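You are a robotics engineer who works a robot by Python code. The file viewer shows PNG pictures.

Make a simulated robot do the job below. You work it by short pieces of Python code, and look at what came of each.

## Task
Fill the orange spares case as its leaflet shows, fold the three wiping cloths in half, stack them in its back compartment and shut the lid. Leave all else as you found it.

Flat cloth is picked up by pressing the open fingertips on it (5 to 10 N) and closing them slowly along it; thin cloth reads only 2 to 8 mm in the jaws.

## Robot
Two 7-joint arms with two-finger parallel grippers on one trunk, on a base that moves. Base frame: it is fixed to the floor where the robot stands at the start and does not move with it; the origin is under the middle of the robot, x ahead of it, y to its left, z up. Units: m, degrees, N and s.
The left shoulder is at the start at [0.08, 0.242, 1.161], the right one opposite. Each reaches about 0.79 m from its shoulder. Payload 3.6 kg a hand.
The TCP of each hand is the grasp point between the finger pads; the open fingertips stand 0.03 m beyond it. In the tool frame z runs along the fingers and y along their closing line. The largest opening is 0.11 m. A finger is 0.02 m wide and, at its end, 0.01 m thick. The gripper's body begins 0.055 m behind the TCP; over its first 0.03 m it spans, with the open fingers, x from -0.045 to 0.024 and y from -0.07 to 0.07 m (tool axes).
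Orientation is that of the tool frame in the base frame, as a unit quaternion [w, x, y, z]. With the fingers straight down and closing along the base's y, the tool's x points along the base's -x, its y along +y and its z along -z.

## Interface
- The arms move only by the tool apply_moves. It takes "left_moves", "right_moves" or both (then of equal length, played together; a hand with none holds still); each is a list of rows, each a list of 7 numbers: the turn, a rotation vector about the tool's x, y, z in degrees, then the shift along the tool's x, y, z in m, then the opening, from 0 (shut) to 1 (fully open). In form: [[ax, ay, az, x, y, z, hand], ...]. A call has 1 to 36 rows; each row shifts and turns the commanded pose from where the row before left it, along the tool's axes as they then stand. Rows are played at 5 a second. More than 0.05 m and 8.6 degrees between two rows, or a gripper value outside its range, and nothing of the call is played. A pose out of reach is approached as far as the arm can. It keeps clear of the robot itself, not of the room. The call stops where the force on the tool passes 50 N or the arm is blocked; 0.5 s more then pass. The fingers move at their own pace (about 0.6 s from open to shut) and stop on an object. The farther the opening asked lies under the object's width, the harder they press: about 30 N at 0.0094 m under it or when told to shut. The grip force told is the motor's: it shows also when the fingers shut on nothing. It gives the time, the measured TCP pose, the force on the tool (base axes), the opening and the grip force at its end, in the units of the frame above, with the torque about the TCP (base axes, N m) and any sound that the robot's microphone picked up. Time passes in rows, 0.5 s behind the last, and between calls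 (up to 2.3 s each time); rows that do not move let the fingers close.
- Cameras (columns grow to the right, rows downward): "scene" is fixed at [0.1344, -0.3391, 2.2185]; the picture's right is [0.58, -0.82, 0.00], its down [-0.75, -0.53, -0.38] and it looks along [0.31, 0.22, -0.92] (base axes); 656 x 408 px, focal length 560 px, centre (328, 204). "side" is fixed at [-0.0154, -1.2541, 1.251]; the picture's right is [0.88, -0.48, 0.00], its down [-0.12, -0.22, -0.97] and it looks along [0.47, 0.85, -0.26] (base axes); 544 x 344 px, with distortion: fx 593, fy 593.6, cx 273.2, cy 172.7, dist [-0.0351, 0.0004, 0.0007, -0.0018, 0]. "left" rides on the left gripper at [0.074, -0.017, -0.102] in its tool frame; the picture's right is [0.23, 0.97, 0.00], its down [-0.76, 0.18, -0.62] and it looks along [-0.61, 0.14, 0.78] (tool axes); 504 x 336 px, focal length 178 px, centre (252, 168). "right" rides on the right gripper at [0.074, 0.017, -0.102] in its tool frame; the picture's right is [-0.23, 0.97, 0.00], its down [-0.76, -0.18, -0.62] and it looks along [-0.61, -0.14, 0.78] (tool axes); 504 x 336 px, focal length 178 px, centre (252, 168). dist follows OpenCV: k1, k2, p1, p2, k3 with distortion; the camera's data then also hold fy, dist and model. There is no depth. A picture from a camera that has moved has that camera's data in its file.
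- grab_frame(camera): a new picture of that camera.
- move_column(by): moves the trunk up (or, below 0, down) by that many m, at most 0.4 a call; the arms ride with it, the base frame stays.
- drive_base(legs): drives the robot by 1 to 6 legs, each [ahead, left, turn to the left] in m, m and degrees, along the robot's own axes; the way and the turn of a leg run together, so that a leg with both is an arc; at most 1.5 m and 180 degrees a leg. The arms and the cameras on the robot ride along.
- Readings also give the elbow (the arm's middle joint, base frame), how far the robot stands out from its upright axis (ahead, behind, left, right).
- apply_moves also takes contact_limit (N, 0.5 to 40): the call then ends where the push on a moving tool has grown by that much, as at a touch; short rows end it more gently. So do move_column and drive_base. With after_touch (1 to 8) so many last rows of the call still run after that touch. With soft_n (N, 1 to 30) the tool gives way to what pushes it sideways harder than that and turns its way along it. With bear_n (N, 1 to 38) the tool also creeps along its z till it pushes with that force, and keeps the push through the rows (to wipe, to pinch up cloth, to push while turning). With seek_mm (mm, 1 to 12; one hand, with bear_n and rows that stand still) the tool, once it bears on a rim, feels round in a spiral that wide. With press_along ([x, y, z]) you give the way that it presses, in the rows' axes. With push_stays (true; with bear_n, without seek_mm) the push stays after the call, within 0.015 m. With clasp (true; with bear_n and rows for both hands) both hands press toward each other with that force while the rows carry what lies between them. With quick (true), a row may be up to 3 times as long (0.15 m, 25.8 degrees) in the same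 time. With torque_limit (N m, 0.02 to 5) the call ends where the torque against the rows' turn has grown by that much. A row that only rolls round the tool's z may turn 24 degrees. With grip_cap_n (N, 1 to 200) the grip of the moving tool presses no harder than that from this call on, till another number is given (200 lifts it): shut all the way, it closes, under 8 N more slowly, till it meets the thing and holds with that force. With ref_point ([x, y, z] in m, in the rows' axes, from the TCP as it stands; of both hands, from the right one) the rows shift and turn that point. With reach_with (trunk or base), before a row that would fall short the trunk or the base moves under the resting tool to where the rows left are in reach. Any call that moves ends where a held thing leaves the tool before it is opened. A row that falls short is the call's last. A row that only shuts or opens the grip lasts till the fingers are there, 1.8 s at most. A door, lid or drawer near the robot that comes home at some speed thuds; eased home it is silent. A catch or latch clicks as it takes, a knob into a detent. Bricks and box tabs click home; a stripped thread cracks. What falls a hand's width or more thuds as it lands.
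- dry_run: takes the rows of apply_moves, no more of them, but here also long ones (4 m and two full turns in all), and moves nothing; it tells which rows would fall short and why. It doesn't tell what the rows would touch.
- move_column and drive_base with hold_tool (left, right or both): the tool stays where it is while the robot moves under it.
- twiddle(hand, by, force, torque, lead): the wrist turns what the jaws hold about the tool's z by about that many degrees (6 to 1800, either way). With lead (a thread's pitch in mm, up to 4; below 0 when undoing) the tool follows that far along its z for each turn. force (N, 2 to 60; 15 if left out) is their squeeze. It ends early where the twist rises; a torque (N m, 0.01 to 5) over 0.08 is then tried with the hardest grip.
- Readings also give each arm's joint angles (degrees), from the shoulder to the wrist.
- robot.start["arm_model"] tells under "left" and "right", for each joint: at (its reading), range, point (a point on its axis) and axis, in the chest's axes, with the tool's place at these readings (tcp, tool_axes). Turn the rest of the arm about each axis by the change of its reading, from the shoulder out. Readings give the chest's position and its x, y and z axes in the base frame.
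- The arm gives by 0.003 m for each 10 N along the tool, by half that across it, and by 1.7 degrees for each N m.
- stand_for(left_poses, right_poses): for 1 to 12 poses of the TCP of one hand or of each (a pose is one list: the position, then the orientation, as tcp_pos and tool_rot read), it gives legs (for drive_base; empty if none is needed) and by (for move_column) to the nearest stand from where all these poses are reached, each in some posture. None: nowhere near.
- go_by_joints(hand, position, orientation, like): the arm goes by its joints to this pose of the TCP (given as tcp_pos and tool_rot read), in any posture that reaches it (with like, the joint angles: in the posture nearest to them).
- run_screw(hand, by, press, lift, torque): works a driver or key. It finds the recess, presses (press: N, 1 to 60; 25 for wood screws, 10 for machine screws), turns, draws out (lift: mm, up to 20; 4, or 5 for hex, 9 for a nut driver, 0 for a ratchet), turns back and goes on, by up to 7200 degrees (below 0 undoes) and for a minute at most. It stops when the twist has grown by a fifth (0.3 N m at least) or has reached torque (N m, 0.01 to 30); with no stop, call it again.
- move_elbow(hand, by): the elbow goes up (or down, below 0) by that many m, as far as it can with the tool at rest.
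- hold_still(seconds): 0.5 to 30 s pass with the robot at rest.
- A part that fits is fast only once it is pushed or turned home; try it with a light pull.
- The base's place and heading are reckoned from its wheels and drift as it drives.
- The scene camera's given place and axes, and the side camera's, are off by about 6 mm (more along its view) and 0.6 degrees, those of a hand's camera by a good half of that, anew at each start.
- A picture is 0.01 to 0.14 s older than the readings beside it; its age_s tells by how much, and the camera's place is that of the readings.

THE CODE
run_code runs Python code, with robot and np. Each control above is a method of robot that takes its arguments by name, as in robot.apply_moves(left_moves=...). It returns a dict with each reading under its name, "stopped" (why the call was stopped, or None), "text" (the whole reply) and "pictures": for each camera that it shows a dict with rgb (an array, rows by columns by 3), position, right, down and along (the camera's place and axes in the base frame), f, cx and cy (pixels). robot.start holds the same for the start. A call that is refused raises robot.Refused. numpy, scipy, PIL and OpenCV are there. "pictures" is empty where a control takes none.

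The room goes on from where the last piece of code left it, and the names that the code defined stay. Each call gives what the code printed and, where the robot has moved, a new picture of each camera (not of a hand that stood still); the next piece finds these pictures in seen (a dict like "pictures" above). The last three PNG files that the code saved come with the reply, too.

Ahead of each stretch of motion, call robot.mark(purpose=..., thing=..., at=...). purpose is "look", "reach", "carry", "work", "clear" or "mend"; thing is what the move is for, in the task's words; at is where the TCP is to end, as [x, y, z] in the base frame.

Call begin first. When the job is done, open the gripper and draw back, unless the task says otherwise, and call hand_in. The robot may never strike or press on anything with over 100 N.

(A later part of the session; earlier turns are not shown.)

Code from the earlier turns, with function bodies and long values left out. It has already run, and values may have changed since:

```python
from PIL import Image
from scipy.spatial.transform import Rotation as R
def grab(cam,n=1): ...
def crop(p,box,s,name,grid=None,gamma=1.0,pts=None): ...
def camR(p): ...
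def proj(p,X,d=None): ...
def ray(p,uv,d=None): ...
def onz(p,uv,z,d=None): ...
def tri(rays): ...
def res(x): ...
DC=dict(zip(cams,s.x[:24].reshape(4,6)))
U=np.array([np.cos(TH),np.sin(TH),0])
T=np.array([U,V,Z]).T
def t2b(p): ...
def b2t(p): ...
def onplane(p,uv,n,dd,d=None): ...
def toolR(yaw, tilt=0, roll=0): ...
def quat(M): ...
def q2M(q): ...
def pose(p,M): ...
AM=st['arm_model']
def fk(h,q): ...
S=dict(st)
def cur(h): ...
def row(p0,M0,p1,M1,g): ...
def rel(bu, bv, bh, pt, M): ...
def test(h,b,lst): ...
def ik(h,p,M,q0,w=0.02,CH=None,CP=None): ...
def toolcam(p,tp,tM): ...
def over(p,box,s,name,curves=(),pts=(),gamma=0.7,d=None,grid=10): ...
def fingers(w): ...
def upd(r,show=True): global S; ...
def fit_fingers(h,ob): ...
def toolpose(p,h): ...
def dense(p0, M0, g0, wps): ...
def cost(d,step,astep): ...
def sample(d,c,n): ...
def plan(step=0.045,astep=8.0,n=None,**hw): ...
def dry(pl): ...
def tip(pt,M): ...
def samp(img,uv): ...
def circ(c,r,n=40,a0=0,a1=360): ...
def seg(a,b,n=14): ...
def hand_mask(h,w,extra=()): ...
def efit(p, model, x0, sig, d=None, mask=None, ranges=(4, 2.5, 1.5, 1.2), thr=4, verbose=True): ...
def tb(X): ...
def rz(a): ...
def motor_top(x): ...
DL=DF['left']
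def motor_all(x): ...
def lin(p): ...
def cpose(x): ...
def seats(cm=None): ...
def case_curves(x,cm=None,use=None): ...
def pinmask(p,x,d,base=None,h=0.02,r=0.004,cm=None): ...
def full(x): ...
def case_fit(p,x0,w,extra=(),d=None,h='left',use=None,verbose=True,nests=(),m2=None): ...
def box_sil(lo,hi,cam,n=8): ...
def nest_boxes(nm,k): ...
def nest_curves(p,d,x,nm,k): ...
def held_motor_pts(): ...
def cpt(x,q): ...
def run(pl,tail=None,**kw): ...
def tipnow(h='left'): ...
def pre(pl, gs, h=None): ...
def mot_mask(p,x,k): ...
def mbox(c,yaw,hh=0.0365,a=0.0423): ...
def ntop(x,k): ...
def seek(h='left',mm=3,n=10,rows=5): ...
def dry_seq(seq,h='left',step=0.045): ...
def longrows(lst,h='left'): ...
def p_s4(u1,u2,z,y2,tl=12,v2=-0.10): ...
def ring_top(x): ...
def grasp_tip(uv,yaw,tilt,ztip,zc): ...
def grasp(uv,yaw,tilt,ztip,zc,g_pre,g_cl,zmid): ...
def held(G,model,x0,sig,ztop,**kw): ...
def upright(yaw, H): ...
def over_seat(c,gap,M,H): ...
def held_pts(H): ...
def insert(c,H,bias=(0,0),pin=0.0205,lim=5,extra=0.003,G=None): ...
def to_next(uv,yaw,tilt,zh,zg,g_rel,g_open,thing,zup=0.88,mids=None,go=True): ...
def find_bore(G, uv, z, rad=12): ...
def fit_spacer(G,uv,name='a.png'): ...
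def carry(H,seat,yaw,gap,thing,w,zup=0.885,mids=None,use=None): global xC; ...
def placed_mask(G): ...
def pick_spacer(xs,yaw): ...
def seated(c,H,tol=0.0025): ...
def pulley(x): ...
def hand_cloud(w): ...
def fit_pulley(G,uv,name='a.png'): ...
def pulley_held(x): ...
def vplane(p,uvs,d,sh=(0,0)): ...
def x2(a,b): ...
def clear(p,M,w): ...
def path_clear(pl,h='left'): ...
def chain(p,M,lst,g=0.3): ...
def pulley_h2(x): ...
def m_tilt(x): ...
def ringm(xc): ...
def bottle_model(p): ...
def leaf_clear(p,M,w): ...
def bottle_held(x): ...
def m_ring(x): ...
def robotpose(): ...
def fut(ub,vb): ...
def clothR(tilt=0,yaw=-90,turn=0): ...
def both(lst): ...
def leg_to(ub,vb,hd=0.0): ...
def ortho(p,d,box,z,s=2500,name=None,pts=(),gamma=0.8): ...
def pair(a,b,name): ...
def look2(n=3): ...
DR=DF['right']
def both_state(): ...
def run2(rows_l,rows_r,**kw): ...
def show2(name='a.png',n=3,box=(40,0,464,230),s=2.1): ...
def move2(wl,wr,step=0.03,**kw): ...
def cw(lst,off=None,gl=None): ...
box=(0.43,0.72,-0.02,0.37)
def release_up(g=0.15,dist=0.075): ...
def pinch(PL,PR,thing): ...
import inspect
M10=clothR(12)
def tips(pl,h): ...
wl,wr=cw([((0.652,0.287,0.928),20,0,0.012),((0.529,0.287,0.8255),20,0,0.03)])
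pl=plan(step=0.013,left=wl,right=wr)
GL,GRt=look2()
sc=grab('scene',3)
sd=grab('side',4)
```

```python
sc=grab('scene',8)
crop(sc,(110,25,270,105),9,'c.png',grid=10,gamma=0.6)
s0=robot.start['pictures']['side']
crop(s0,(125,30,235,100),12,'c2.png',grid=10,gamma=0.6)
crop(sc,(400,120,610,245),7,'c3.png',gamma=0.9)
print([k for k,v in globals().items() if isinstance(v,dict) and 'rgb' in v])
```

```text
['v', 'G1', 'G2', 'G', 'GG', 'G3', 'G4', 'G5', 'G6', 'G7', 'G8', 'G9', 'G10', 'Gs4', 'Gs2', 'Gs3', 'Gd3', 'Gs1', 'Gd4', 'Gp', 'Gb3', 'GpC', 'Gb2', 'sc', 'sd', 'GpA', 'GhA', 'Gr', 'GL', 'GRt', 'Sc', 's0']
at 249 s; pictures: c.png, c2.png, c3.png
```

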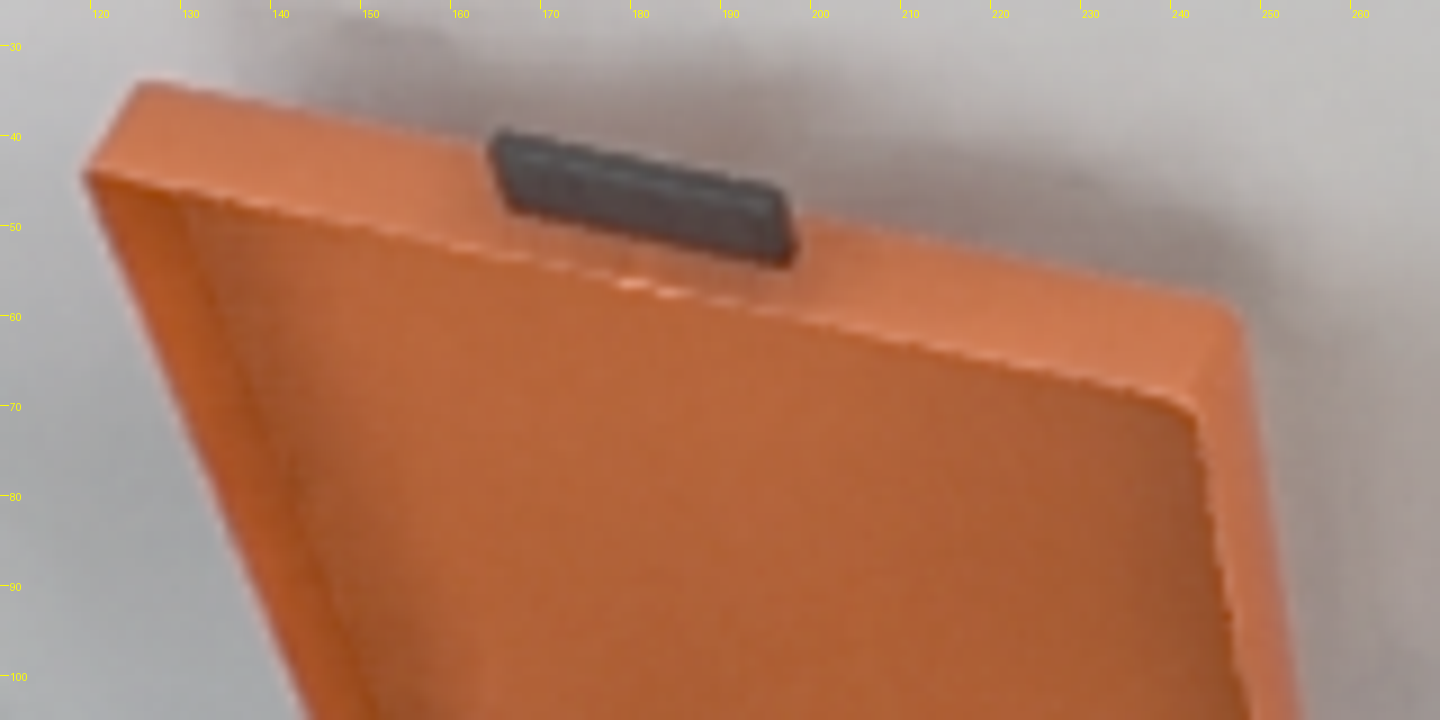

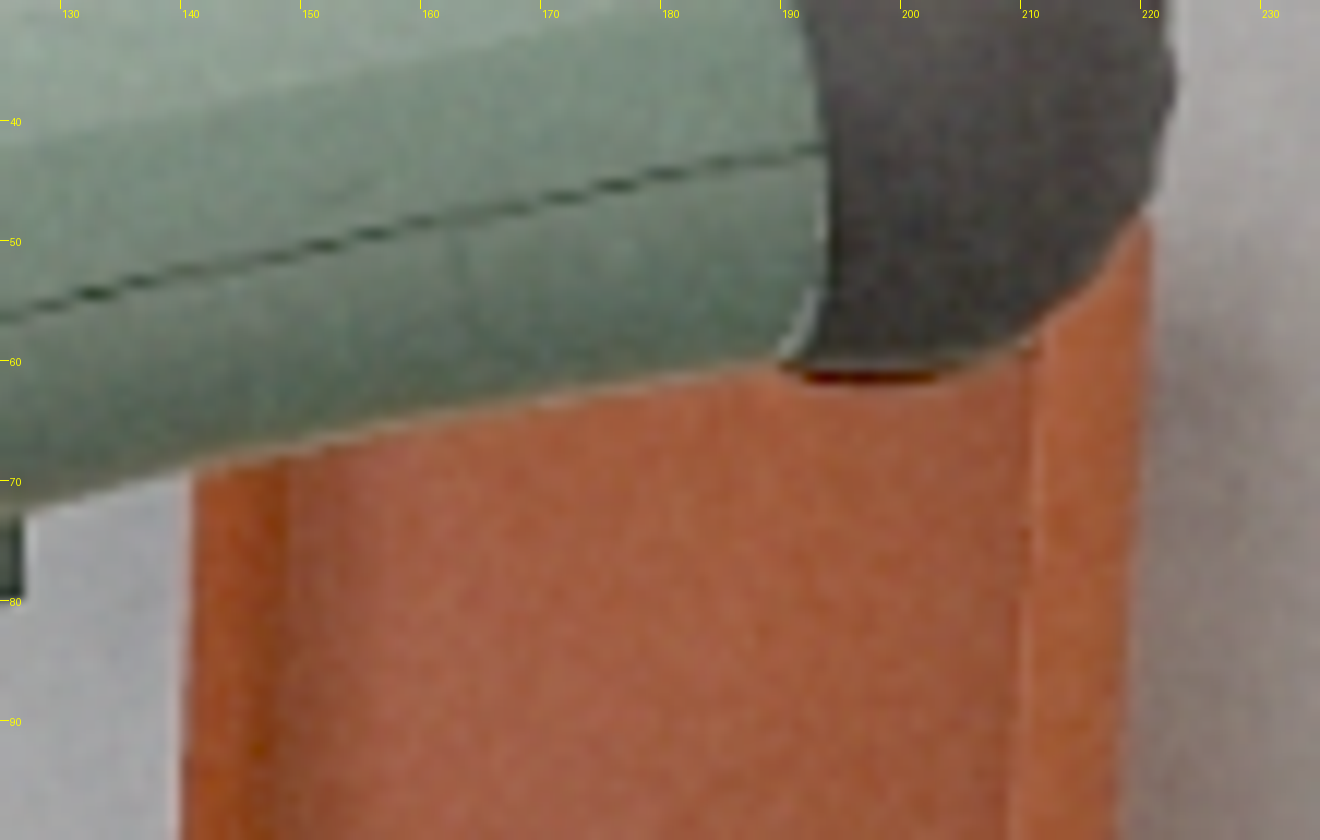

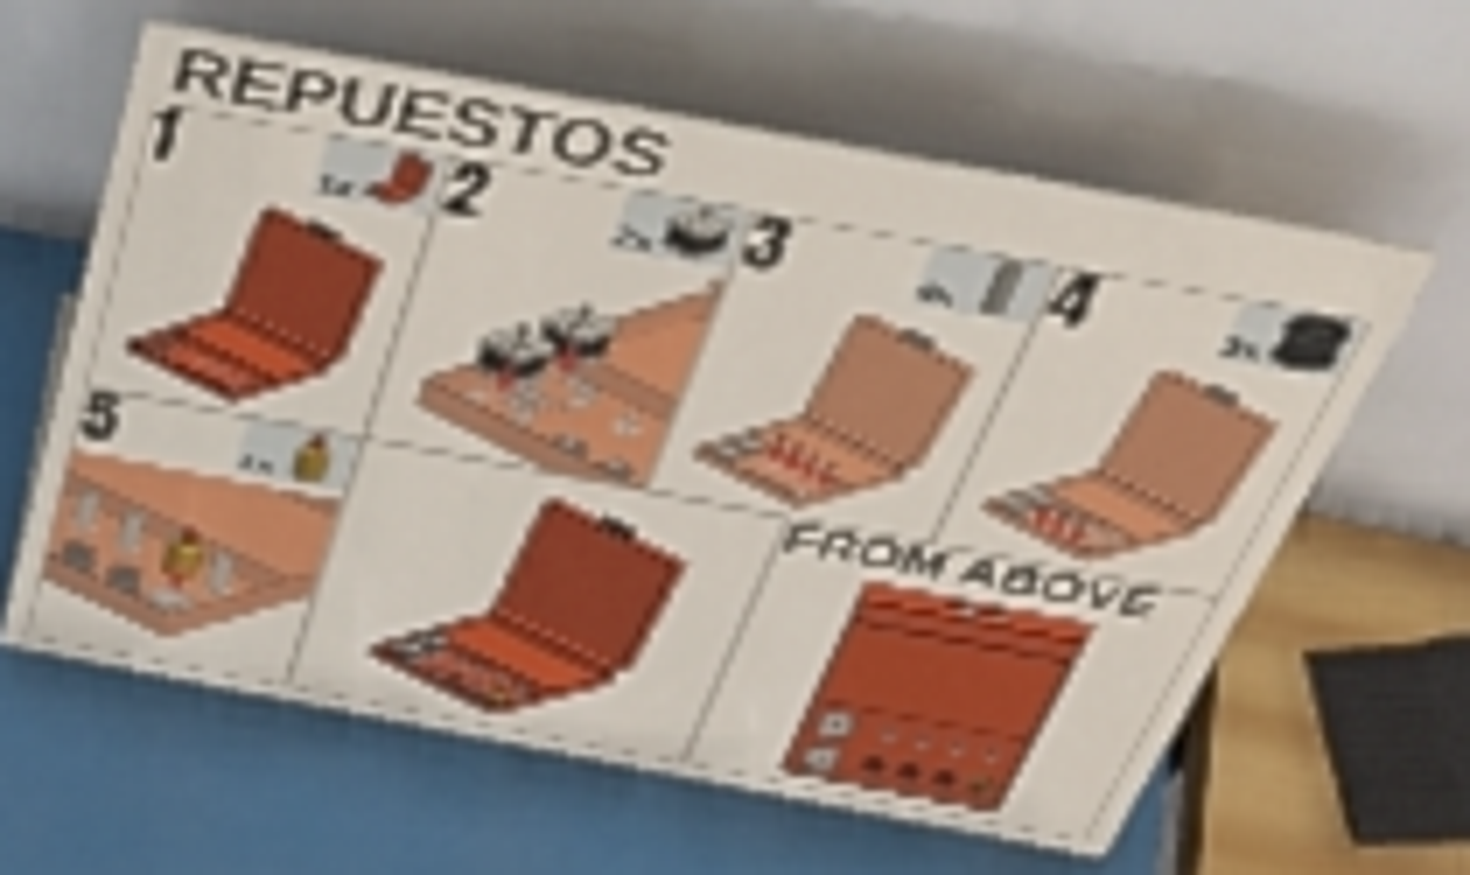

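```python
P=t2b([0.725,0.182,1.16])
ims=[]
for k,v in list(globals().items()):
    if isinstance(v,dict) and 'rgb' in v and 'position' in v:
        q=proj(v,P[None],None)[0]; H,W=v['rgb'].shape[:2]; dep=(P-v['position'])@v['along']
        print(k,W,q.round(0),round(dep,2),b2t(np.array(v['position'])).round(2))
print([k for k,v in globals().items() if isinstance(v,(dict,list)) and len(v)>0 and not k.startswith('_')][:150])
import os; print(os.getcwd(), len(os.listdir('.')), os.listdir('.')[:60])
```

```text
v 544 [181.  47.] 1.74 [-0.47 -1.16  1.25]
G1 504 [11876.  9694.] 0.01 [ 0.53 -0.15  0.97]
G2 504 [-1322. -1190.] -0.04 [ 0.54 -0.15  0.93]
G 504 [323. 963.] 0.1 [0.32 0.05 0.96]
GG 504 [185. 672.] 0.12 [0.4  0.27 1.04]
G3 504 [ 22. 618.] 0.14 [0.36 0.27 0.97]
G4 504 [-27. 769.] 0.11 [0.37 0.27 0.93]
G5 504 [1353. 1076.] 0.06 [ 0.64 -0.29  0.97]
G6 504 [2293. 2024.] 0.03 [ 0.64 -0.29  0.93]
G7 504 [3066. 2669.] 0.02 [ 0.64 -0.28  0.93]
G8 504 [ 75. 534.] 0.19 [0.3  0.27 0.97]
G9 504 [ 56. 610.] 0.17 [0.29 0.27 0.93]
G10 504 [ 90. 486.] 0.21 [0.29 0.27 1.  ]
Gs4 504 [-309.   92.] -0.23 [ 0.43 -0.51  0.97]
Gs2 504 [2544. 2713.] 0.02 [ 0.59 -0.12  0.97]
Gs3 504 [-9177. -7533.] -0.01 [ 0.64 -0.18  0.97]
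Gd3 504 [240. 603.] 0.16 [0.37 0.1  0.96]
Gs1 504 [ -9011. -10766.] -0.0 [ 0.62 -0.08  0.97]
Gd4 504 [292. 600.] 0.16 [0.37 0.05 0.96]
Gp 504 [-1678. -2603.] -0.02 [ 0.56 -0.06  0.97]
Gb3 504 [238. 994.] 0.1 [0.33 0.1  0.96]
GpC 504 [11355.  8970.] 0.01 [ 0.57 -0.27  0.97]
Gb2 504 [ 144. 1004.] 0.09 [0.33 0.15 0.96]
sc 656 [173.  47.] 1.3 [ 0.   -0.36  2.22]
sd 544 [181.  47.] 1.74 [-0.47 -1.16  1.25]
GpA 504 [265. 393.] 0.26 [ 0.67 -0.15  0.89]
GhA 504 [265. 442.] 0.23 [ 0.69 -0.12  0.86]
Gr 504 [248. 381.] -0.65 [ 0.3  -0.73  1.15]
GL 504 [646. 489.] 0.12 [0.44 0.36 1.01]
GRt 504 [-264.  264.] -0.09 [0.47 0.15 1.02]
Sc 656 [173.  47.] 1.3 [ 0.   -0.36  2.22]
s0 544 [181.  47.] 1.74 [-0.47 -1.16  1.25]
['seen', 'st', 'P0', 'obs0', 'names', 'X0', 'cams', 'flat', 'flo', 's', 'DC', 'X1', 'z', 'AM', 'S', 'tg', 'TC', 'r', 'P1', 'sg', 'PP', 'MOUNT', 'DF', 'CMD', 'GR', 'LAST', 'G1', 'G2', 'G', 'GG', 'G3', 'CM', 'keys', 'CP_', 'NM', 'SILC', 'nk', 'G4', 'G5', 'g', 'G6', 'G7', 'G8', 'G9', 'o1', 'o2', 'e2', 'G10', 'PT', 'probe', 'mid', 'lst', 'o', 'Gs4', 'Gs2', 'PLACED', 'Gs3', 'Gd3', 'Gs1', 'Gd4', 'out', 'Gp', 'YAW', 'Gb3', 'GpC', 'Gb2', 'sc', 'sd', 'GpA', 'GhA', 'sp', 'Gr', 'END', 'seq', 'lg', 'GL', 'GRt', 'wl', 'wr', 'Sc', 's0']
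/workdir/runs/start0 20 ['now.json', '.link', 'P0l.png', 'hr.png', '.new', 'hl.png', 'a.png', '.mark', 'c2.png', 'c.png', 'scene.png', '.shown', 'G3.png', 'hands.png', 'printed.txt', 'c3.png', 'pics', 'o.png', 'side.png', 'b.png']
at 249 s; pictures: none, as the robot has not moved
```

```python
for k in ['st','P0','P1','PP','cams','seen','tg','sg','lg']:
    v=globals()[k]; print(k,type(v),list(v.keys())[:8] if isinstance(v,dict) else len(v))
sd=grab('side',6); crop(sd,(125,20,235,90),12,'c2.png',grid=10,gamma=0.6)
```

```text
st <class 'dict'> ['stopped', 'text', 'clock', 'left_tcp_pos', 'left_tool_rot', 'left_force', 'left_wrist_torque', 'left_grip_width']
P0 <class 'dict'> ['scene', 'side', 'left', 'right']
P1 <class 'dict'> ['scene', 'side', 'left', 'right']
PP <class 'dict'> ['scene', 'side', 'left', 'right']
cams <class 'list'> 4
seen <class 'dict'> ['scene', 'right', 'left', 'side']
tg <class 'dict'> ['m1', 'm2', 'n1', 'n2', 'n2b', 's3', 's4', 'pA']
sg <class 'list'> 5
lg <class 'list'> 3
at 249 s; pictures: c2.png
```

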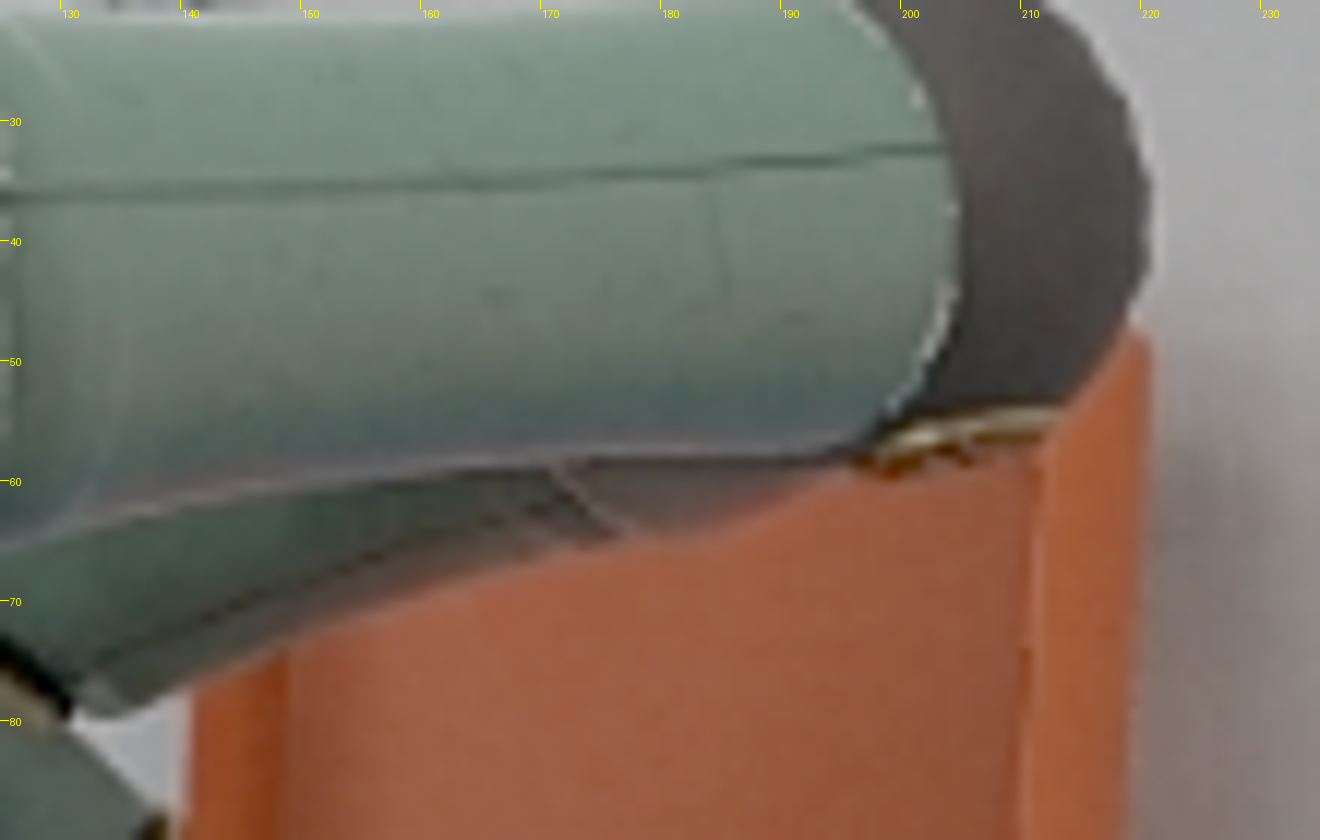

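```python
from scipy.optimize import least_squares
def lidpt(u0,z0,th,r_,n_,v_):
    t=np.radians(th); return np.array([u0-r_*np.cos(t)+n_*np.sin(t),v_,z0+r_*np.sin(t)+n_*np.cos(t)])
def res(x):
    u0,z0,th,L,D,v0,v1,n0,n1,tl,tw=x; vc=(v0+v1)/2; o=[]
    f=lambda r_,n_,v_,t=th:t2b(lidpt(u0,z0,t,r_,n_,v_))
    for P_,uv in [(f(L,0,v1),(119,44.2)),(f(L,D,v1),(125.3,33.4)),(f(L,D,v0),(248.5,58.5)),(f(L,0,v0),(244,70)),(f(0,0,v1),(152.3,126)),(f(0,0,v0),(256.3,149.2)),
                  (f(L,n0,vc+tw/2),(166.5,48.5)),(f(L,n0,vc-tw/2),(198,55)),(f(L+tl,n0,vc+tw/2),(163.8,41.2)),(f(L+tl,n0,vc-tw/2),(195.7,47.7)),(f(L+tl,n1,vc+tw/2),(165.3,39)),(f(L+tl,n1,vc-tw/2),(197,45.3))]:
        o+=list(proj(sc,P_[None],DC['scene'])[0]-uv)
    for P_,uv in [(f(L,D,v0),(221,46.5)),(f(0,0,v0),(205.3,160)),(f(0,D,v0),(215,159.5)),(f(L,0,v0,0),(112.5,185.7)),(f(0,0,v1),(137.5,146))]:
        o+=list(proj(sd,P_[None],DC['side'])[0]-uv)
    return np.array(o)
s_=least_squares(res,[0.668,0.833,97,0.317,0.037,0.028,0.335,0.012,0.022,0.025,0.08],x_scale=[1,1,100,1,1,1,1,1,1,1,1]); print(s_.x.round(4),np.abs(s_.fun).max(),s_.fun.round(1))
ortho(sc,DC['scene'],(0.30,0.72,-0.02,0.38),0.833,2000,'o.png')
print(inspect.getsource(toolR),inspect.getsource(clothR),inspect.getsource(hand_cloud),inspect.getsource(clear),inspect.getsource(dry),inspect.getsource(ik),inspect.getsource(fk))
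print(S['left_joint angles'],S['right_joint angles'],S['chest position'],S['trunk travel left (down, up)'])
print([ (j['range']) for j in robot.start['arm_model']['right']['joints']] if 'joints' in robot.start['arm_model']['right'] else robot.start['arm_model']['right'])
```

```text
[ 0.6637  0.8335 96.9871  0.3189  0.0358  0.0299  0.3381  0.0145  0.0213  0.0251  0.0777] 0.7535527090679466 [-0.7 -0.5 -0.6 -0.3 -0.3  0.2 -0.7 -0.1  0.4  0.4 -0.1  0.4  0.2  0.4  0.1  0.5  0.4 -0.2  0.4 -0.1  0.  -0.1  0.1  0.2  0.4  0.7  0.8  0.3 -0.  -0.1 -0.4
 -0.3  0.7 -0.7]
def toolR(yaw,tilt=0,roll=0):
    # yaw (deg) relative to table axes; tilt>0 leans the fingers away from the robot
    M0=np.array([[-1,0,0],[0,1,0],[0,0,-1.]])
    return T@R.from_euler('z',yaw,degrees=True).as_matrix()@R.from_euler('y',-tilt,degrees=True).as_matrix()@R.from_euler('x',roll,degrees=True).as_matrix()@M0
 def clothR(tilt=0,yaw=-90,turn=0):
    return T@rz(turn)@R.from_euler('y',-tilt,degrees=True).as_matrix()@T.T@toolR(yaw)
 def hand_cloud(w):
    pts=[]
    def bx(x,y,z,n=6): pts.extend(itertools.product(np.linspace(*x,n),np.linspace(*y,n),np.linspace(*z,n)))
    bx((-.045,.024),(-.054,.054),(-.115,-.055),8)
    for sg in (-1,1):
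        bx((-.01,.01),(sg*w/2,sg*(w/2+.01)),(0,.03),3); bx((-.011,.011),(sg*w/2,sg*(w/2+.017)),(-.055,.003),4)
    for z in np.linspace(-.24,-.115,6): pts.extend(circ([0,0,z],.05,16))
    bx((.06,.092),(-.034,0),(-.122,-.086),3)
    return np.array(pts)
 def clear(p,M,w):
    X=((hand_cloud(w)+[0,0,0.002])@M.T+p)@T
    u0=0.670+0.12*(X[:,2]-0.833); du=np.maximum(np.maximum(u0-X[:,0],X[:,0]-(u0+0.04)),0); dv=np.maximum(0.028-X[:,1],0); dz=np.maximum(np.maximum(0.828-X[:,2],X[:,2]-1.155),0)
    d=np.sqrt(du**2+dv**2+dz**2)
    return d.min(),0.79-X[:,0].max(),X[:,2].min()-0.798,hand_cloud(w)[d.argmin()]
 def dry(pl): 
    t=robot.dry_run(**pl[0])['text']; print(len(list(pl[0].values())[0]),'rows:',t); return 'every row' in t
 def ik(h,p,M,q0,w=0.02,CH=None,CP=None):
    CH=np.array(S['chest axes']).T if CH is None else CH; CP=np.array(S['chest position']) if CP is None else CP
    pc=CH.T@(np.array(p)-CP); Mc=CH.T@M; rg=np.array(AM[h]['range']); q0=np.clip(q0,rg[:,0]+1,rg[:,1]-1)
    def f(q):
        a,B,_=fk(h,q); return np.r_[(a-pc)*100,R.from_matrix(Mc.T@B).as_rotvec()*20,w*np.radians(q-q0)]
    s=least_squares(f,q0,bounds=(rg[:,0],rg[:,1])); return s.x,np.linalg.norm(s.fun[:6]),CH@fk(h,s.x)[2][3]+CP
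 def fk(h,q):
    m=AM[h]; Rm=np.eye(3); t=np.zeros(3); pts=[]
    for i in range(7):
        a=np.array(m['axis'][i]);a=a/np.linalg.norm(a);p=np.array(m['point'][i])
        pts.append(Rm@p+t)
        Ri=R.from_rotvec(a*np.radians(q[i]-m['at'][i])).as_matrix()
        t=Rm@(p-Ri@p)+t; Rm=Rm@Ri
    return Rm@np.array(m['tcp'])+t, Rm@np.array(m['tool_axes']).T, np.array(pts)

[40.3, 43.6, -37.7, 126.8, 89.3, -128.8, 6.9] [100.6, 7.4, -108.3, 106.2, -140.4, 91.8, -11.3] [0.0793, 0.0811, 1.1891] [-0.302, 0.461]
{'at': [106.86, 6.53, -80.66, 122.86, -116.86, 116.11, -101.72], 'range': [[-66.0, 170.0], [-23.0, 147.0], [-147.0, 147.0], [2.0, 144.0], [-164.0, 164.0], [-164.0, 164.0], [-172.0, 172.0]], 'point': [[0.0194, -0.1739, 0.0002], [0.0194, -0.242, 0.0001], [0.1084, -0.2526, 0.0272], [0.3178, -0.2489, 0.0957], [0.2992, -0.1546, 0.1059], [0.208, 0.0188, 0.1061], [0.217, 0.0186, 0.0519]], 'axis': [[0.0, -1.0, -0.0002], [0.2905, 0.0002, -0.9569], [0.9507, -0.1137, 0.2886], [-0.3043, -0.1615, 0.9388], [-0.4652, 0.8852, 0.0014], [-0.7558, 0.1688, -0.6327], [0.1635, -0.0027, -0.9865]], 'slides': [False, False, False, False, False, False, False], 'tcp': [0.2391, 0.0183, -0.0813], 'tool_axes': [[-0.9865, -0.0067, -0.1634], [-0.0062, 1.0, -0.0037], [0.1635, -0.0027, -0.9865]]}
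at 249 s; pictures: o.png
```

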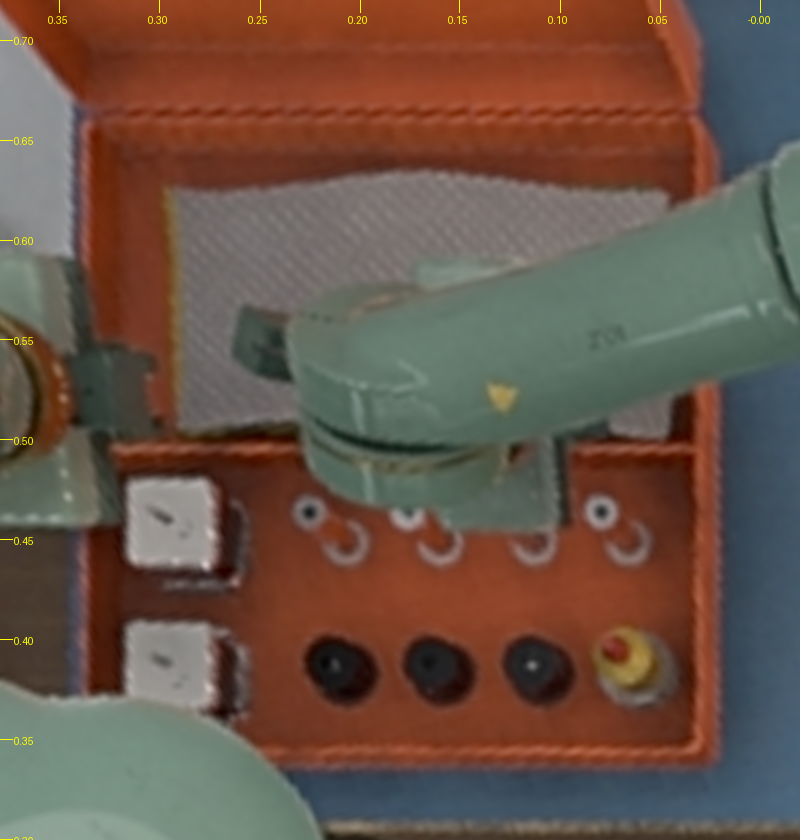

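```python
LID=dict(u0=0.667,z0=0.836,L=0.319,D=0.036,v0=0.030,v1=0.338,n=0.018)
def er(t): t=np.radians(t); return np.array([-np.cos(t),0,np.sin(t)])
def en(t): t=np.radians(t); return np.array([np.sin(t),0,np.cos(t)])
def lidM(thh,psi):
    z=-(np.cos(np.radians(psi))*er(thh)+np.sin(np.radians(psi))*np.array([0,1,0])); y=en(thh); return T@np.c_[np.cross(y,z),y,z]
def lidpose(th,a,psi=45,gap=0.004,dn=0,v=0.18,w=0.02):
    M=lidM(th-a,psi); r_=LID['L']+gap+0.01*np.sin(np.radians(psi))+(w/2+0.01)*abs(np.sin(np.radians(a)))
    pt=np.array([LID['u0'],v,LID['z0']])+r_*er(th)+(LID['n']+dn)*en(th); return tip(pt,M),M,pt
def boxd(X,lo,hi): return np.linalg.norm(np.maximum(np.maximum(np.array(lo)-X,X-np.array(hi)),0),axis=1)
def lidclear(p,M,w,th):
    X=((hand_cloud(w))@M.T+p)@T; d=X-[LID['u0'],0,LID['z0']]; Y=np.c_[d@er(th),d@en(th),X[:,1]]
    return np.array([boxd(Y,(0,0,LID['v0']),(LID['L'],LID['D'],LID['v1'])).min(),boxd(X,(LID['u0']-LID['L'],LID['v0'],0.79),(LID['u0'],LID['v1'],LID['z0'])).min(),boxd(X,(0.32,-0.85,0.76),(0.78,0.37,0.802)).min(),0.79-X[:,0].max()])*1000
def aof(th): return float(np.interp(th,[0,30,60,97],[-8,-5,3,20]))
q=np.array(S['left_joint angles'])
for th in [97,85,70,55,40,25,12,0]:
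    p,M,pt=lidpose(th,aof(th)); q,e,el=ik('left',p,M,q); print(th,pt.round(3),q.round(0),round(e,2),b2t(el).round(2),lidclear(p,M,0.02,th).round(0))
for uv in [(97,15),(62,5),(133,178),(0,35),(0,12)]: print(uv,b2t(onplane(sc,uv,U,0.785,DC['scene'])).round(3))
Image.fromarray(GL['rgb']).resize((1008,672),Image.LANCZOS).save('hl.png')
ortho(GL,DL,(0.5,0.95,0.3,1.0),0.0,1200,'o.png',gamma=0.6)
```

```text
97 [0.726 0.18  1.168] [  96.    9.  -18.   34.  111. -125.  -33.] 0.0 [0.43 0.33 1.2 ] [  4. 323. 355.  21.]
85 [0.656 0.18  1.171] [  80.   21.  -22.   77.  123. -124.  -14.] 0.0 [0.4  0.4  1.12] [  4. 322. 356.  98.]
70 [0.57  0.18  1.155] [  65.   29.  -18.  108.  122. -119.   -7.] 0.0 [0.36 0.44 1.06] [  4. 303. 337. 192.]
55 [0.492 0.18  1.117] [  47.   31.   -8.  133.  116. -117.   -6.] 0.0 [0.3  0.45 0.99] [  4. 264. 298. 278.]
40 [0.425 0.18  1.062] [ 146.   73. -147.  144.   82.  -15.  -39.] 3.12 [0.2  0.59 1.25] [  4. 207. 241. 346.]
25 [0.374 0.18  0.993] [ 109.   81. -147.  144.   95.   20. -115.] 5.04 [0.18 0.6  1.17] [  4. 136. 166. 400.]
12 [0.346 0.18  0.923] [  81.   69. -147.  144.   85.   58. -155.] 0.62 [0.22 0.58 1.13] [  4.  66.  90. 431.]
0 [0.334 0.18  0.854] [  62.   59. -140.  127.   66.   75. -160.] 0.0 [0.24 0.55 1.06] [  4.   9.  22. 446.]
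(97, 15) [0.785 0.437 1.129]
(62, 5) [0.785 0.525 1.14 ]
(133, 178) [0.785 0.733 0.033]
(0, 35) [0.785 0.812 0.945]
(0, 12) [0.785 0.744 1.056]
at 249 s; pictures: hl.png, o.png
```

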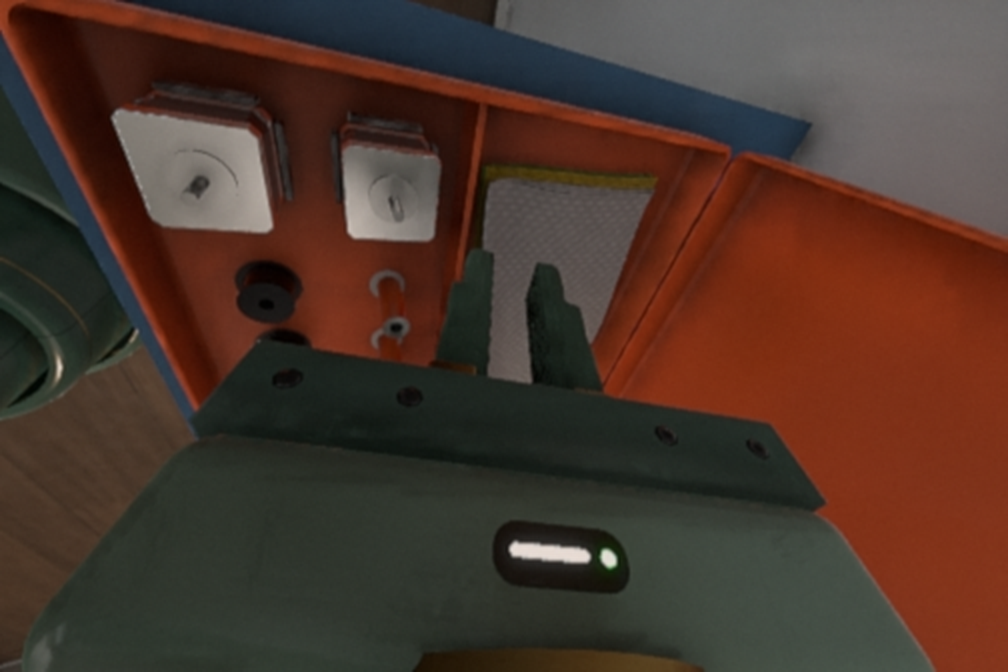

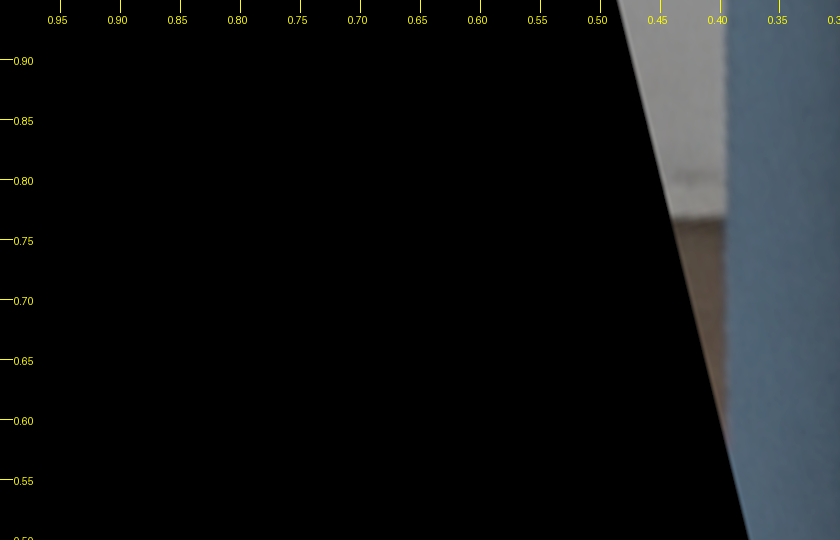

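```python
def quat(M): q=R.from_matrix(M).as_quat(); return [float(q[3]),float(q[0]),float(q[1]),float(q[2])]
poses=[list(map(float,lidpose(th,aof(th))[0]))+quat(lidpose(th,aof(th))[1]) for th in [97,85,70,55,40,30,20,10,0]]
print(robot.stand_for(left_poses=poses)['text'])
print(robot.start['chest position'],robot.start['chest axes'],robot.start['trunk travel left (down, up)'])
x,y,h0=S['robot x, y, heading']; print(rz(h0).T@(np.array(S['chest position'])-[x,y,0]),np.degrees(np.arcsin(-S['chest axes'][0][2])))
print(np.degrees(np.arcsin(-robot.start['chest axes'][0][2])))
for j4 in (2,20,34,126,135,144):
    P_=fk('left',[60,30,-30,j4,0,0,0])[2]; print(j4,np.linalg.norm(P_[5]-P_[1]).round(3),np.linalg.norm(P_[6]-P_[1]).round(3))
print(AM['left'])
```

```text
legs: [[0.15, -0.225, 0.0], [0.0, 0.0, -15.0]]
by: 0.0
[0.0611, 0.0002, 1.1647] [[0.9857, 0.0, -0.1685], [0.0, 1.0, -0.0002], [0.1685, 0.0002, 0.9857]] [-0.278, 0.485]
[ 0.0542 -0.0002  1.1891] 8.372025396298666
9.700617332373668
2 0.601 0.656
20 0.601 0.655
34 0.591 0.644
126 0.325 0.35
135 0.284 0.306
144 0.242 0.26
{'at': [12.74, 100.71, -15.54, 126.57, 116.63, -87.43, 60.38], 'range': [[-66.0, 170.0], [-23.0, 147.0], [-147.0, 147.0], [2.0, 144.0], [-164.0, 164.0], [-164.0, 164.0], [-172.0, 172.0]], 'point': [[0.0194, 0.1734, 0.0002], [0.0194, 0.2415, 0.0002], [0.0156, 0.3334, 0.0172], [0.0357, 0.5495, 0.0556], [0.1282, 0.5231, 0.0458], [0.2899, 0.4162, 0.0178], [0.2995, 0.4164, -0.0364]], 'axis': [[0.0, -1.0, -0.0002], [0.9753, 0.0, 0.2209], [0.0411, -0.9826, -0.1814], [-0.0522, 0.1792, -0.9824], [-0.8258, 0.5455, 0.1433], [-0.8275, -0.4305, 0.3605], [-0.1743, -0.0023, 0.9847]], 'slides': [False, False, False, False, False, False, False], 'tcp': [0.323, 0.4167, -0.1693], 'tool_axes': [[-0.9847, -0.0018, -0.1743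], [-0.0022, 1.0, 0.002], [0.1743, 0.0023, -0.9847]]}
at 249 s; pictures: scene, side
```

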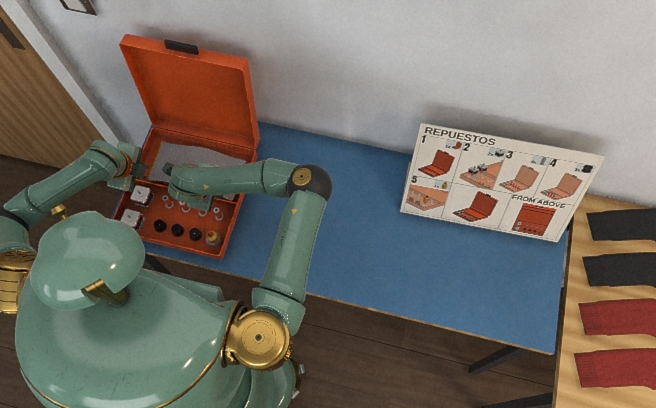

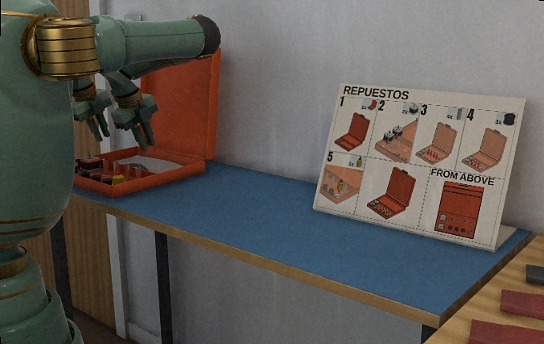

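```python
def chest(dz):
    x,y,h0=S['robot x, y, heading']; pit=max(8.372-dz*1.33/0.0244,0); cx=0.0542-(8.372-pit)/1.33*0.0069
    return rz(h0)@R.from_euler('y',pit,degrees=True).as_matrix(), np.array([x,y,0])+rz(h0)@np.array([cx,0,1.1891+dz])
def aof(th): return float(np.interp(th,[0,30,60,97],[-8,-3,6,23]))
def psiof(th): return float(np.interp(th,[0,20,50,97],[48,50,50,36]))
for dz in (0.11,0.14):
    CH,CP=chest(dz); q=np.array([96,9,-18,34,111,-125,-33.]); print('dz',dz)
    for th in [97,90,80,70,60,50,40,30,20,10,0]:
        p,M,pt=lidpose(th,aof(th),psiof(th),v=0.19,w=0.018); q,e,el=ik('left',p,M,q,CH=CH,CP=CP); print(th,pt.round(3),q.round(0),round(e,2),b2t(el).round(2),lidclear(p,M,0.018,th).round(0))
```

```text
dz 0.11
97 [0.726 0.19  1.168] [  82.    8.  -24.   32.   97. -109.  -50.] 0.0 [0.4  0.33 1.27] [  4. 323. 355.  27.]
90 [0.685 0.19  1.172] [  69.   17.  -25.   63.  104. -113.  -36.] 0.0 [0.37 0.37 1.2 ] [  4. 323. 357.  72.]
80 [0.627 0.19  1.169] [  56.   24.  -22.   88.  107. -110.  -30.] 0.0 [0.33 0.41 1.15] [  4. 319. 353. 135.]
70 [0.57  0.19  1.155] [  43.   28.  -16.  106.  106. -106.  -30.] 0.0 [0.29 0.43 1.11] [  4. 304. 338. 196.]
60 [0.516 0.19  1.133] [  28.   29.   -8.  120.  103. -102.  -35.] 0.0 [0.23 0.44 1.06] [  4. 280. 314. 254.]
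50 [0.468 0.19  1.102] [ 11.  24.   1. 130.  99. -98. -49.] 0.0 [0.16 0.42 1.02] [  4. 245. 279. 303.]
40 [0.425 0.19  1.062] [ -5.  16.   7. 136.  95. -93. -68.] 0.0 [0.07 0.38 1.  ] [  4. 203. 237. 347.]
30 [0.389 0.19  1.017] [-19.   6.  12. 135.  95. -88. -93.] 0.0 [-0.    0.33  1.  ] [  4. 155. 189. 384.]
20 [0.361 0.19  0.967] [ -28.   -3.   16.  128.  101.  -86. -122.] 0.0 [-0.04  0.28  1.01] [  4. 101. 131. 414.]
10 [0.343 0.19  0.911] [ -29.  -10.   20.  115.  109.  -87. -147.] 0.0 [-0.05  0.24  1.02] [  4.  50.  74. 435.]
0 [0.334 0.19  0.854] [ -25.  -13.   25.   97.  118.  -92. -169.] 0.0 [-0.03  0.23  1.01] [  4.   9.  20. 446.]
dz 0.14
97 [0.726 0.19  1.168] [  82.    7.  -27.   22.   95. -102.  -59.] 0.0 [0.39 0.32 1.31] [  4. 323. 355.  27.]
90 [0.685 0.19  1.172] [  66.   17.  -28.   59.  103. -107.  -42.] 0.0 [0.36 0.37 1.23] [  4. 323. 357.  72.]
80 [0.627 0.19  1.169] [  53.   25.  -25.   85.  104. -104.  -36.] 0.0 [0.32 0.41 1.17] [  4. 319. 353. 135.]
70 [0.57  0.19  1.155] [ 39.  30. -19. 104. 102. -99. -37.] 0.0 [0.27 0.44 1.13] [  4. 304. 338. 196.]
60 [0.516 0.19  1.133] [ 24.  31. -12. 117.  99. -93. -43.] 0.0 [0.21 0.45 1.09] [  4. 280. 314. 254.]
50 [0.468 0.19  1.102] [  7.  27.  -3. 126.  96. -88. -57.] 0.0 [0.13 0.43 1.06] [  4. 245. 279. 303.]
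40 [0.425 0.19  1.062] [ -9.  21.   3. 130.  92. -82. -76.] 0.0 [0.05 0.4  1.04] [  4. 203. 237. 347.]
30 [0.389 0.19  1.017] [ -22.   13.    7.  129.   93.  -76. -101.] 0.0 [-0.01  0.36  1.04] [  4. 155. 189. 384.]
20 [0.361 0.19  0.967] [ -29.    4.   11.  121.  101.  -74. -130.] 0.0 [-0.05  0.31  1.05] [  4. 101. 131. 414.]
10 [0.343 0.19  0.911] [ -30.   -3.   15.  107.  111.  -77. -156.] 0.0 [-0.06  0.27  1.05] [  4.  50.  74. 435.]
0 [0.334 0.19  0.854] [ -21.  -16.   31.   88.  117.  -98. -172.] 0.0 [-0.01  0.22  1.04] [  4.   9.  20. 446.]
at 249 s; pictures: none, as the robot has not moved
```

```python
def ik_el(h,p,M,q0,CH,CP,elv,wide=True):
    pc=CH.T@(np.array(p)-CP); Mc_=CH.T@M; rg=np.array(AM[h]['range']).astype(float).copy()
    if wide: rg[6]=[-260,260]
    def f(q):
        a,B,P_=fk(h,q); e=b2t(CH@P_[3]+CP); return np.r_[(a-pc)*100,R.from_matrix(Mc_.T@B).as_rotvec()*20,(e[1]-elv)*3,0.002*np.radians(q-q0)]
    s=least_squares(f,np.clip(q0,rg[:,0]+1,rg[:,1]-1),bounds=(rg[:,0],rg[:,1])); return s.x,np.linalg.norm(s.fun[:6]),b2t(CH@fk(h,s.x)[2][3]+CP)
CH,CP=chest(0.11)
for th,a in ((0,-8),(0,-18),(20,-8)):
  for psi in (35,48):
    q=np.array([-25,-13,25,97,118,-92,-169.])
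    for elv in (0.27,0.32,0.38,0.44,0.50):
        p,M,pt=lidpose(th,a,psi,v=0.19,w=0.018); q,e,el=ik_el('left',p,M,q,CH,CP,elv); print(th,a,psi,q.round(0),round(e,2),el.round(2))
```

```text
0 -8 35 [ -36.   -3.    8.  101.  124.  -56. -191.] 0.0 [-0.08  0.27  1.03]
0 -8 35 [ -36.    7.   -1.  101.  133.  -44. -201.] 0.0 [-0.08  0.32  1.04]
0 -8 35 [ -35.   19.  -13.  101.  155.  -33. -221.] 0.0 [-0.07  0.38  1.04]
0 -8 35 [ -34.   23.  -17.  101.  164.  -31. -229.] 0.01 [-0.06  0.4   1.05]
0 -8 35 [ -34.   23.  -17.  101.  164.  -31. -229.] 0.02 [-0.06  0.4   1.05]
0 -8 48 [ -29.   -4.   16.   97.  122.  -79. -175.] 0.0 [-0.05  0.27  1.02]
0 -8 48 [ -31.    6.    6.   97.  128.  -66. -183.] 0.0 [-0.06  0.32  1.02]
0 -8 48 [ -30.   18.   -6.   97.  139.  -52. -195.] 0.0 [-0.05  0.38  1.03]
0 -8 48 [ -27.   32.  -21.   97.  162.  -40. -216.] 0.0 [-0.03  0.44  1.05]
0 -8 48 [ -26.   33.  -22.   97.  164.  -39. -218.] 0.01 [-0.02  0.44  1.05]
0 -18 35 [ -38.   -3.    7.  109.  107.  -52. -171.] 0.0 [-0.09  0.27  1.04]
0 -18 35 [ -38.    7.   -0.  109.  112.  -39. -177.] 0.0 [-0.1   0.32  1.04]
0 -18 35 [ -37.   19.  -10.  109.  125.  -25. -191.] 0.0 [-0.08  0.38  1.05]
0 -18 35 [ -34.   31.  -22.  109.  164.  -15. -228.] 0.0 [-0.06  0.43  1.06]
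0 -18 35 [ -34.   31.  -22.  109.  164.  -15. -228.] 0.01 [-0.06  0.43  1.06]
0 -18 48 [ -30.   -4.   15.  104.  112.  -77. -161.] 0.0 [-0.06  0.27  1.02]
0 -18 48 [ -32.    6.    6.  104.  116.  -63. -166.] 0.0 [-0.07  0.32  1.03]
0 -18 48 [ -33.   18.   -4.  104.  124.  -48. -175.] 0.0 [-0.06  0.38  1.04]
0 -18 48 [ -30.   31.  -17.  104.  141.  -34. -192.] 0.0 [-0.04  0.44  1.05]
0 -18 48 [ -25.   40.  -28.  104.  164.  -27. -213.] 0.0 [-0.01  0.48  1.07]
20 -8 35 [ -36.   -3.    8.  137.   75.  -66. -116.] 0.0 [-0.08  0.27  1.04]
20 -8 35 [ -37.    6.    3.  137.   70.  -55. -112.] 0.0 [-0.09  0.32  1.04]
20 -8 35 [ -37.   18.   -3.  137.   62.  -43. -105.] 0.0 [-0.08  0.38  1.05]
20 -8 35 [-35.  31. -10. 137.  49. -32. -90.] 0.0 [-0.06  0.44  1.07]
20 -8 35 [-30.  45. -20. 137.  18. -23. -57.] 0.0 [-0.02  0.5   1.09]
20 -8 48 [ -28.   -4.   16.  130.   97.  -86. -116.] 0.0 [-0.05  0.27  1.02]
20 -8 48 [ -30.    5.   10.  130.   95.  -74. -118.] 0.0 [-0.06  0.32  1.02]
20 -8 48 [ -32.   17.    4.  130.   93.  -58. -119.] 0.0 [-0.06  0.38  1.04]
20 -8 48 [ -32.   30.   -3.  130.   90.  -43. -119.] 0.0 [-0.05  0.44  1.06]
20 -8 48 [ -29.   44.  -13.  130.   87.  -25. -118.] 0.0 [-0.01  0.5   1.09]
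at 249 s; pictures: none, as the robot has not moved
```

```python
FL=np.diag([-1.,-1,1])
def lidpose(th,a,psi=45,gap=0.004,dn=0,v=0.19,w=0.018):
    M=lidM(th-a,psi)@FL; r_=LID['L']+gap+0.01*np.sin(np.radians(psi))+(w/2+0.01)*abs(np.sin(np.radians(a)))
    pt=np.array([LID['u0'],v,LID['z0']])+r_*er(th)+(LID['n']+dn)*en(th); return tip(pt,M),M,pt
def aof(th): return float(np.interp(th,[0,30,60,97],[-10,-3,6,22]))
def psiof(th): return float(np.interp(th,[0,20,50,97],[47,54,55,45]))
for dz in (0.09,0.11):
    CH,CP=chest(dz); q=np.array([82,8,-24,32,97,-109,130.]); print('dz',dz)
    for th in [97,90,80,70,60,50,40,30,20,10,0]:
        p,M,pt=lidpose(th,aof(th),psiof(th)); q,e,el=ik('left',p,M,q,CH=CH,CP=CP); print(th,pt.round(3),q.round(0),round(e,2),b2t(el).round(2),lidclear(p,M,0.018,th).round(0),b2t(p+M@np.array([0.074,-0.017,-0.102])).round(2))
CH,CP=chest(0.10)
M1=lidpose(97,22,45)[1]
for sgn in (1,-1):
    q=np.array([50,20,-50,110,89,-128,20.]); print(sgn)
    for s in np.linspace(0,1,7):
        Mb=R.from_matrix([M10,M1@FL]); 
        from scipy.spatial.transform import Slerp
        M=Slerp([0,1],Mb)(s).as_matrix()@R.from_euler('z',sgn*180*s,degrees=True).as_matrix()
        pt=np.array([0.524,0.155,0.92])*(1-s)+s*np.array([0.64,0.22,1.20]); q,e,el=ik('left',tip(pt,M),M,q,CH=CH,CP=CP); print(round(s,2),q.round(0),round(e,2),(M[:,0]@T).round(2))
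```

```text
dz 0.09
97 [0.726 0.19  1.168] [  86.    8.  -19.   26.  103. -112.  127.] 0.0 [0.4  0.33 1.26] [  5. 324. 355.  19.] [0.7  0.23 1.31]
90 [0.685 0.19  1.172] [  70.   17.  -20.   60.  111. -115.  143.] 0.0 [0.38 0.37 1.19] [  4. 323. 357.  62.] [0.65 0.23 1.31]
80 [0.627 0.19  1.169] [  57.   23.  -17.   86.  113. -112.  149.] 0.0 [0.34 0.41 1.13] [  4. 319. 353. 124.] [0.58 0.24 1.31]
70 [0.57  0.19  1.156] [  44.   26.  -12.  105.  112. -108.  149.] 0.0 [0.29 0.43 1.08] [  4. 304. 338. 183.] [0.51 0.25 1.29]
60 [0.516 0.19  1.133] [  30.   26.   -4.  119.  110. -105.  144.] 0.0 [0.24 0.43 1.04] [  4. 278. 312. 239.] [0.45 0.25 1.26]
50 [0.467 0.19  1.102] [  14.   21.    4.  129.  108. -103.  132.] 0.0 [0.17 0.41 1.  ] [  4. 238. 272. 291.] [0.39 0.26 1.21]
40 [0.425 0.19  1.063] [  -1.   13.   11.  135.  104. -102.  115.] 0.0 [0.09 0.36 0.97] [  4. 193. 227. 340.] [0.33 0.25 1.16]
30 [0.388 0.19  1.018] [ -15.    3.   16.  136.  104. -100.   92.] 0.0 [0.02 0.31 0.97] [  4. 143. 177. 383.] [0.28 0.25 1.11]
20 [0.36  0.19  0.967] [ -23.   -7.   21.  130.  107. -100.   67.] 0.0 [-0.02  0.26  0.99] [  4.  91. 122. 414.] [0.24 0.25 1.04]
10 [0.342 0.19  0.912] [ -26.  -16.   26.  120.  110. -100.   42.] 0.0 [-0.03  0.21  1.  ] [  4.  51.  65. 435.] [0.21 0.24 0.97]
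0 [0.333 0.19  0.854] [ -24.  -21.   32.  105.  115. -101.   20.] 0.0 [-0.02  0.19  1.  ] [  4.  10.  21. 446.] [0.19 0.24 0.9 ]
dz 0.11
97 [0.726 0.19  1.168] [  88.    7.  -20.   15.  100. -106.  118.] 0.0 [0.4  0.32 1.3 ] [  5. 324. 355.  19.] [0.7  0.23 1.31]
90 [0.685 0.19  1.172] [  68.   17.  -22.   58.  110. -111.  138.] 0.0 [0.37 0.37 1.2 ] [  4. 323. 357.  62.] [0.65 0.23 1.31]
80 [0.627 0.19  1.169] [  55.   24.  -19.   84.  112. -108.  144.] 0.0 [0.33 0.41 1.14] [  4. 319. 353. 124.] [0.58 0.24 1.31]
70 [0.57  0.19  1.156] [  41.   27.  -13.  103.  110. -104.  144.] 0.0 [0.28 0.43 1.1 ] [  4. 304. 338. 183.] [0.51 0.25 1.29]
60 [0.516 0.19  1.133] [  27.   27.   -6.  117.  108. -101.  139.] 0.0 [0.22 0.43 1.06] [  4. 278. 312. 239.] [0.45 0.25 1.26]
50 [0.467 0.19  1.102] [ 11.  23.   2. 126. 105. -98. 126.] 0.0 [0.15 0.41 1.02] [  4. 238. 272. 291.] [0.39 0.26 1.21]
40 [0.425 0.19  1.063] [ -4.  15.   9. 132. 102. -96. 109.] 0.0 [0.08 0.37 1.  ] [  4. 193. 227. 340.] [0.33 0.25 1.16]
30 [0.388 0.19  1.018] [-17.   6.  14. 132. 102. -93.  86.] 0.0 [0.01 0.32 1.  ] [  4. 143. 177. 383.] [0.28 0.25 1.11]
20 [0.36  0.19  0.967] [-25.  -3.  18. 125. 106. -93.  61.] 0.0 [-0.03  0.28  1.01] [  4.  91. 122. 414.] [0.24 0.25 1.04]
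10 [0.342 0.19  0.912] [-28. -12.  22. 115. 109. -93.  37.] 0.0 [-0.04  0.23  1.02] [  4.  51.  65. 435.] [0.21 0.24 0.97]
0 [0.333 0.19  0.854] [-25. -16.  28.  99. 115. -94.  14.] 0.0 [-0.03  0.21  1.02] [  4.  10.  21. 446.] [0.19 0.24 0.9 ]
1
0.0 [  45.   20.  -55.   98.   79. -122.    6.] 0.0 [-0.  1. -0.]
0.17 [  48.   24.  -50.  100.   86. -120.  -29.] 0.0 [ 0.52  0.86 -0.  ]
0.33 [  51.   26.  -42.   99.   94. -119.  -65.] 0.0 [0.88 0.48 0.07]
0.5 [  53.   26.  -34.   95.  102. -121. -100.] 0.0 [ 0.97 -0.01  0.23]
0.67 [  56.   23.  -26.   90.  109. -125. -133.] 0.0 [ 0.78 -0.44  0.45]
0.83 [  60.   20.  -17.   82.  115. -130. -165.] 0.0 [ 0.35 -0.69  0.64]
1.0 [  64.    7.    3.   76.  129. -164. -172.] 2.11 [-0.18 -0.71  0.68]
-1
0.0 [  45.   20.  -55.   98.   79. -122.    6.] 0.0 [-0.  1. -0.]
0.17 [  47.   23.  -48.  100.   86. -121.   31.] 0.0 [-0.46  0.86 -0.22]
0.33 [  51.   26.  -42.   99.   94. -119.   55.] 0.0 [-0.81  0.49 -0.32]
0.5 [  55.   28.  -39.   95.  102. -115.   79.] 0.0 [-0.97  0.01 -0.23]
0.67 [  61.   31.  -37.   90.  111. -112.  103.] 0.0 [-0.9  -0.43  0.03]
0.83 [  67.   32.  -38.   82.  119. -108.  126.] 0.0 [-0.62 -0.69  0.38]
1.0 [  74.   33.  -40.   71.  128. -107.  148.] 0.0 [-0.18 -0.71  0.68]
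at 249 s; pictures: none, as the robot has not moved
```

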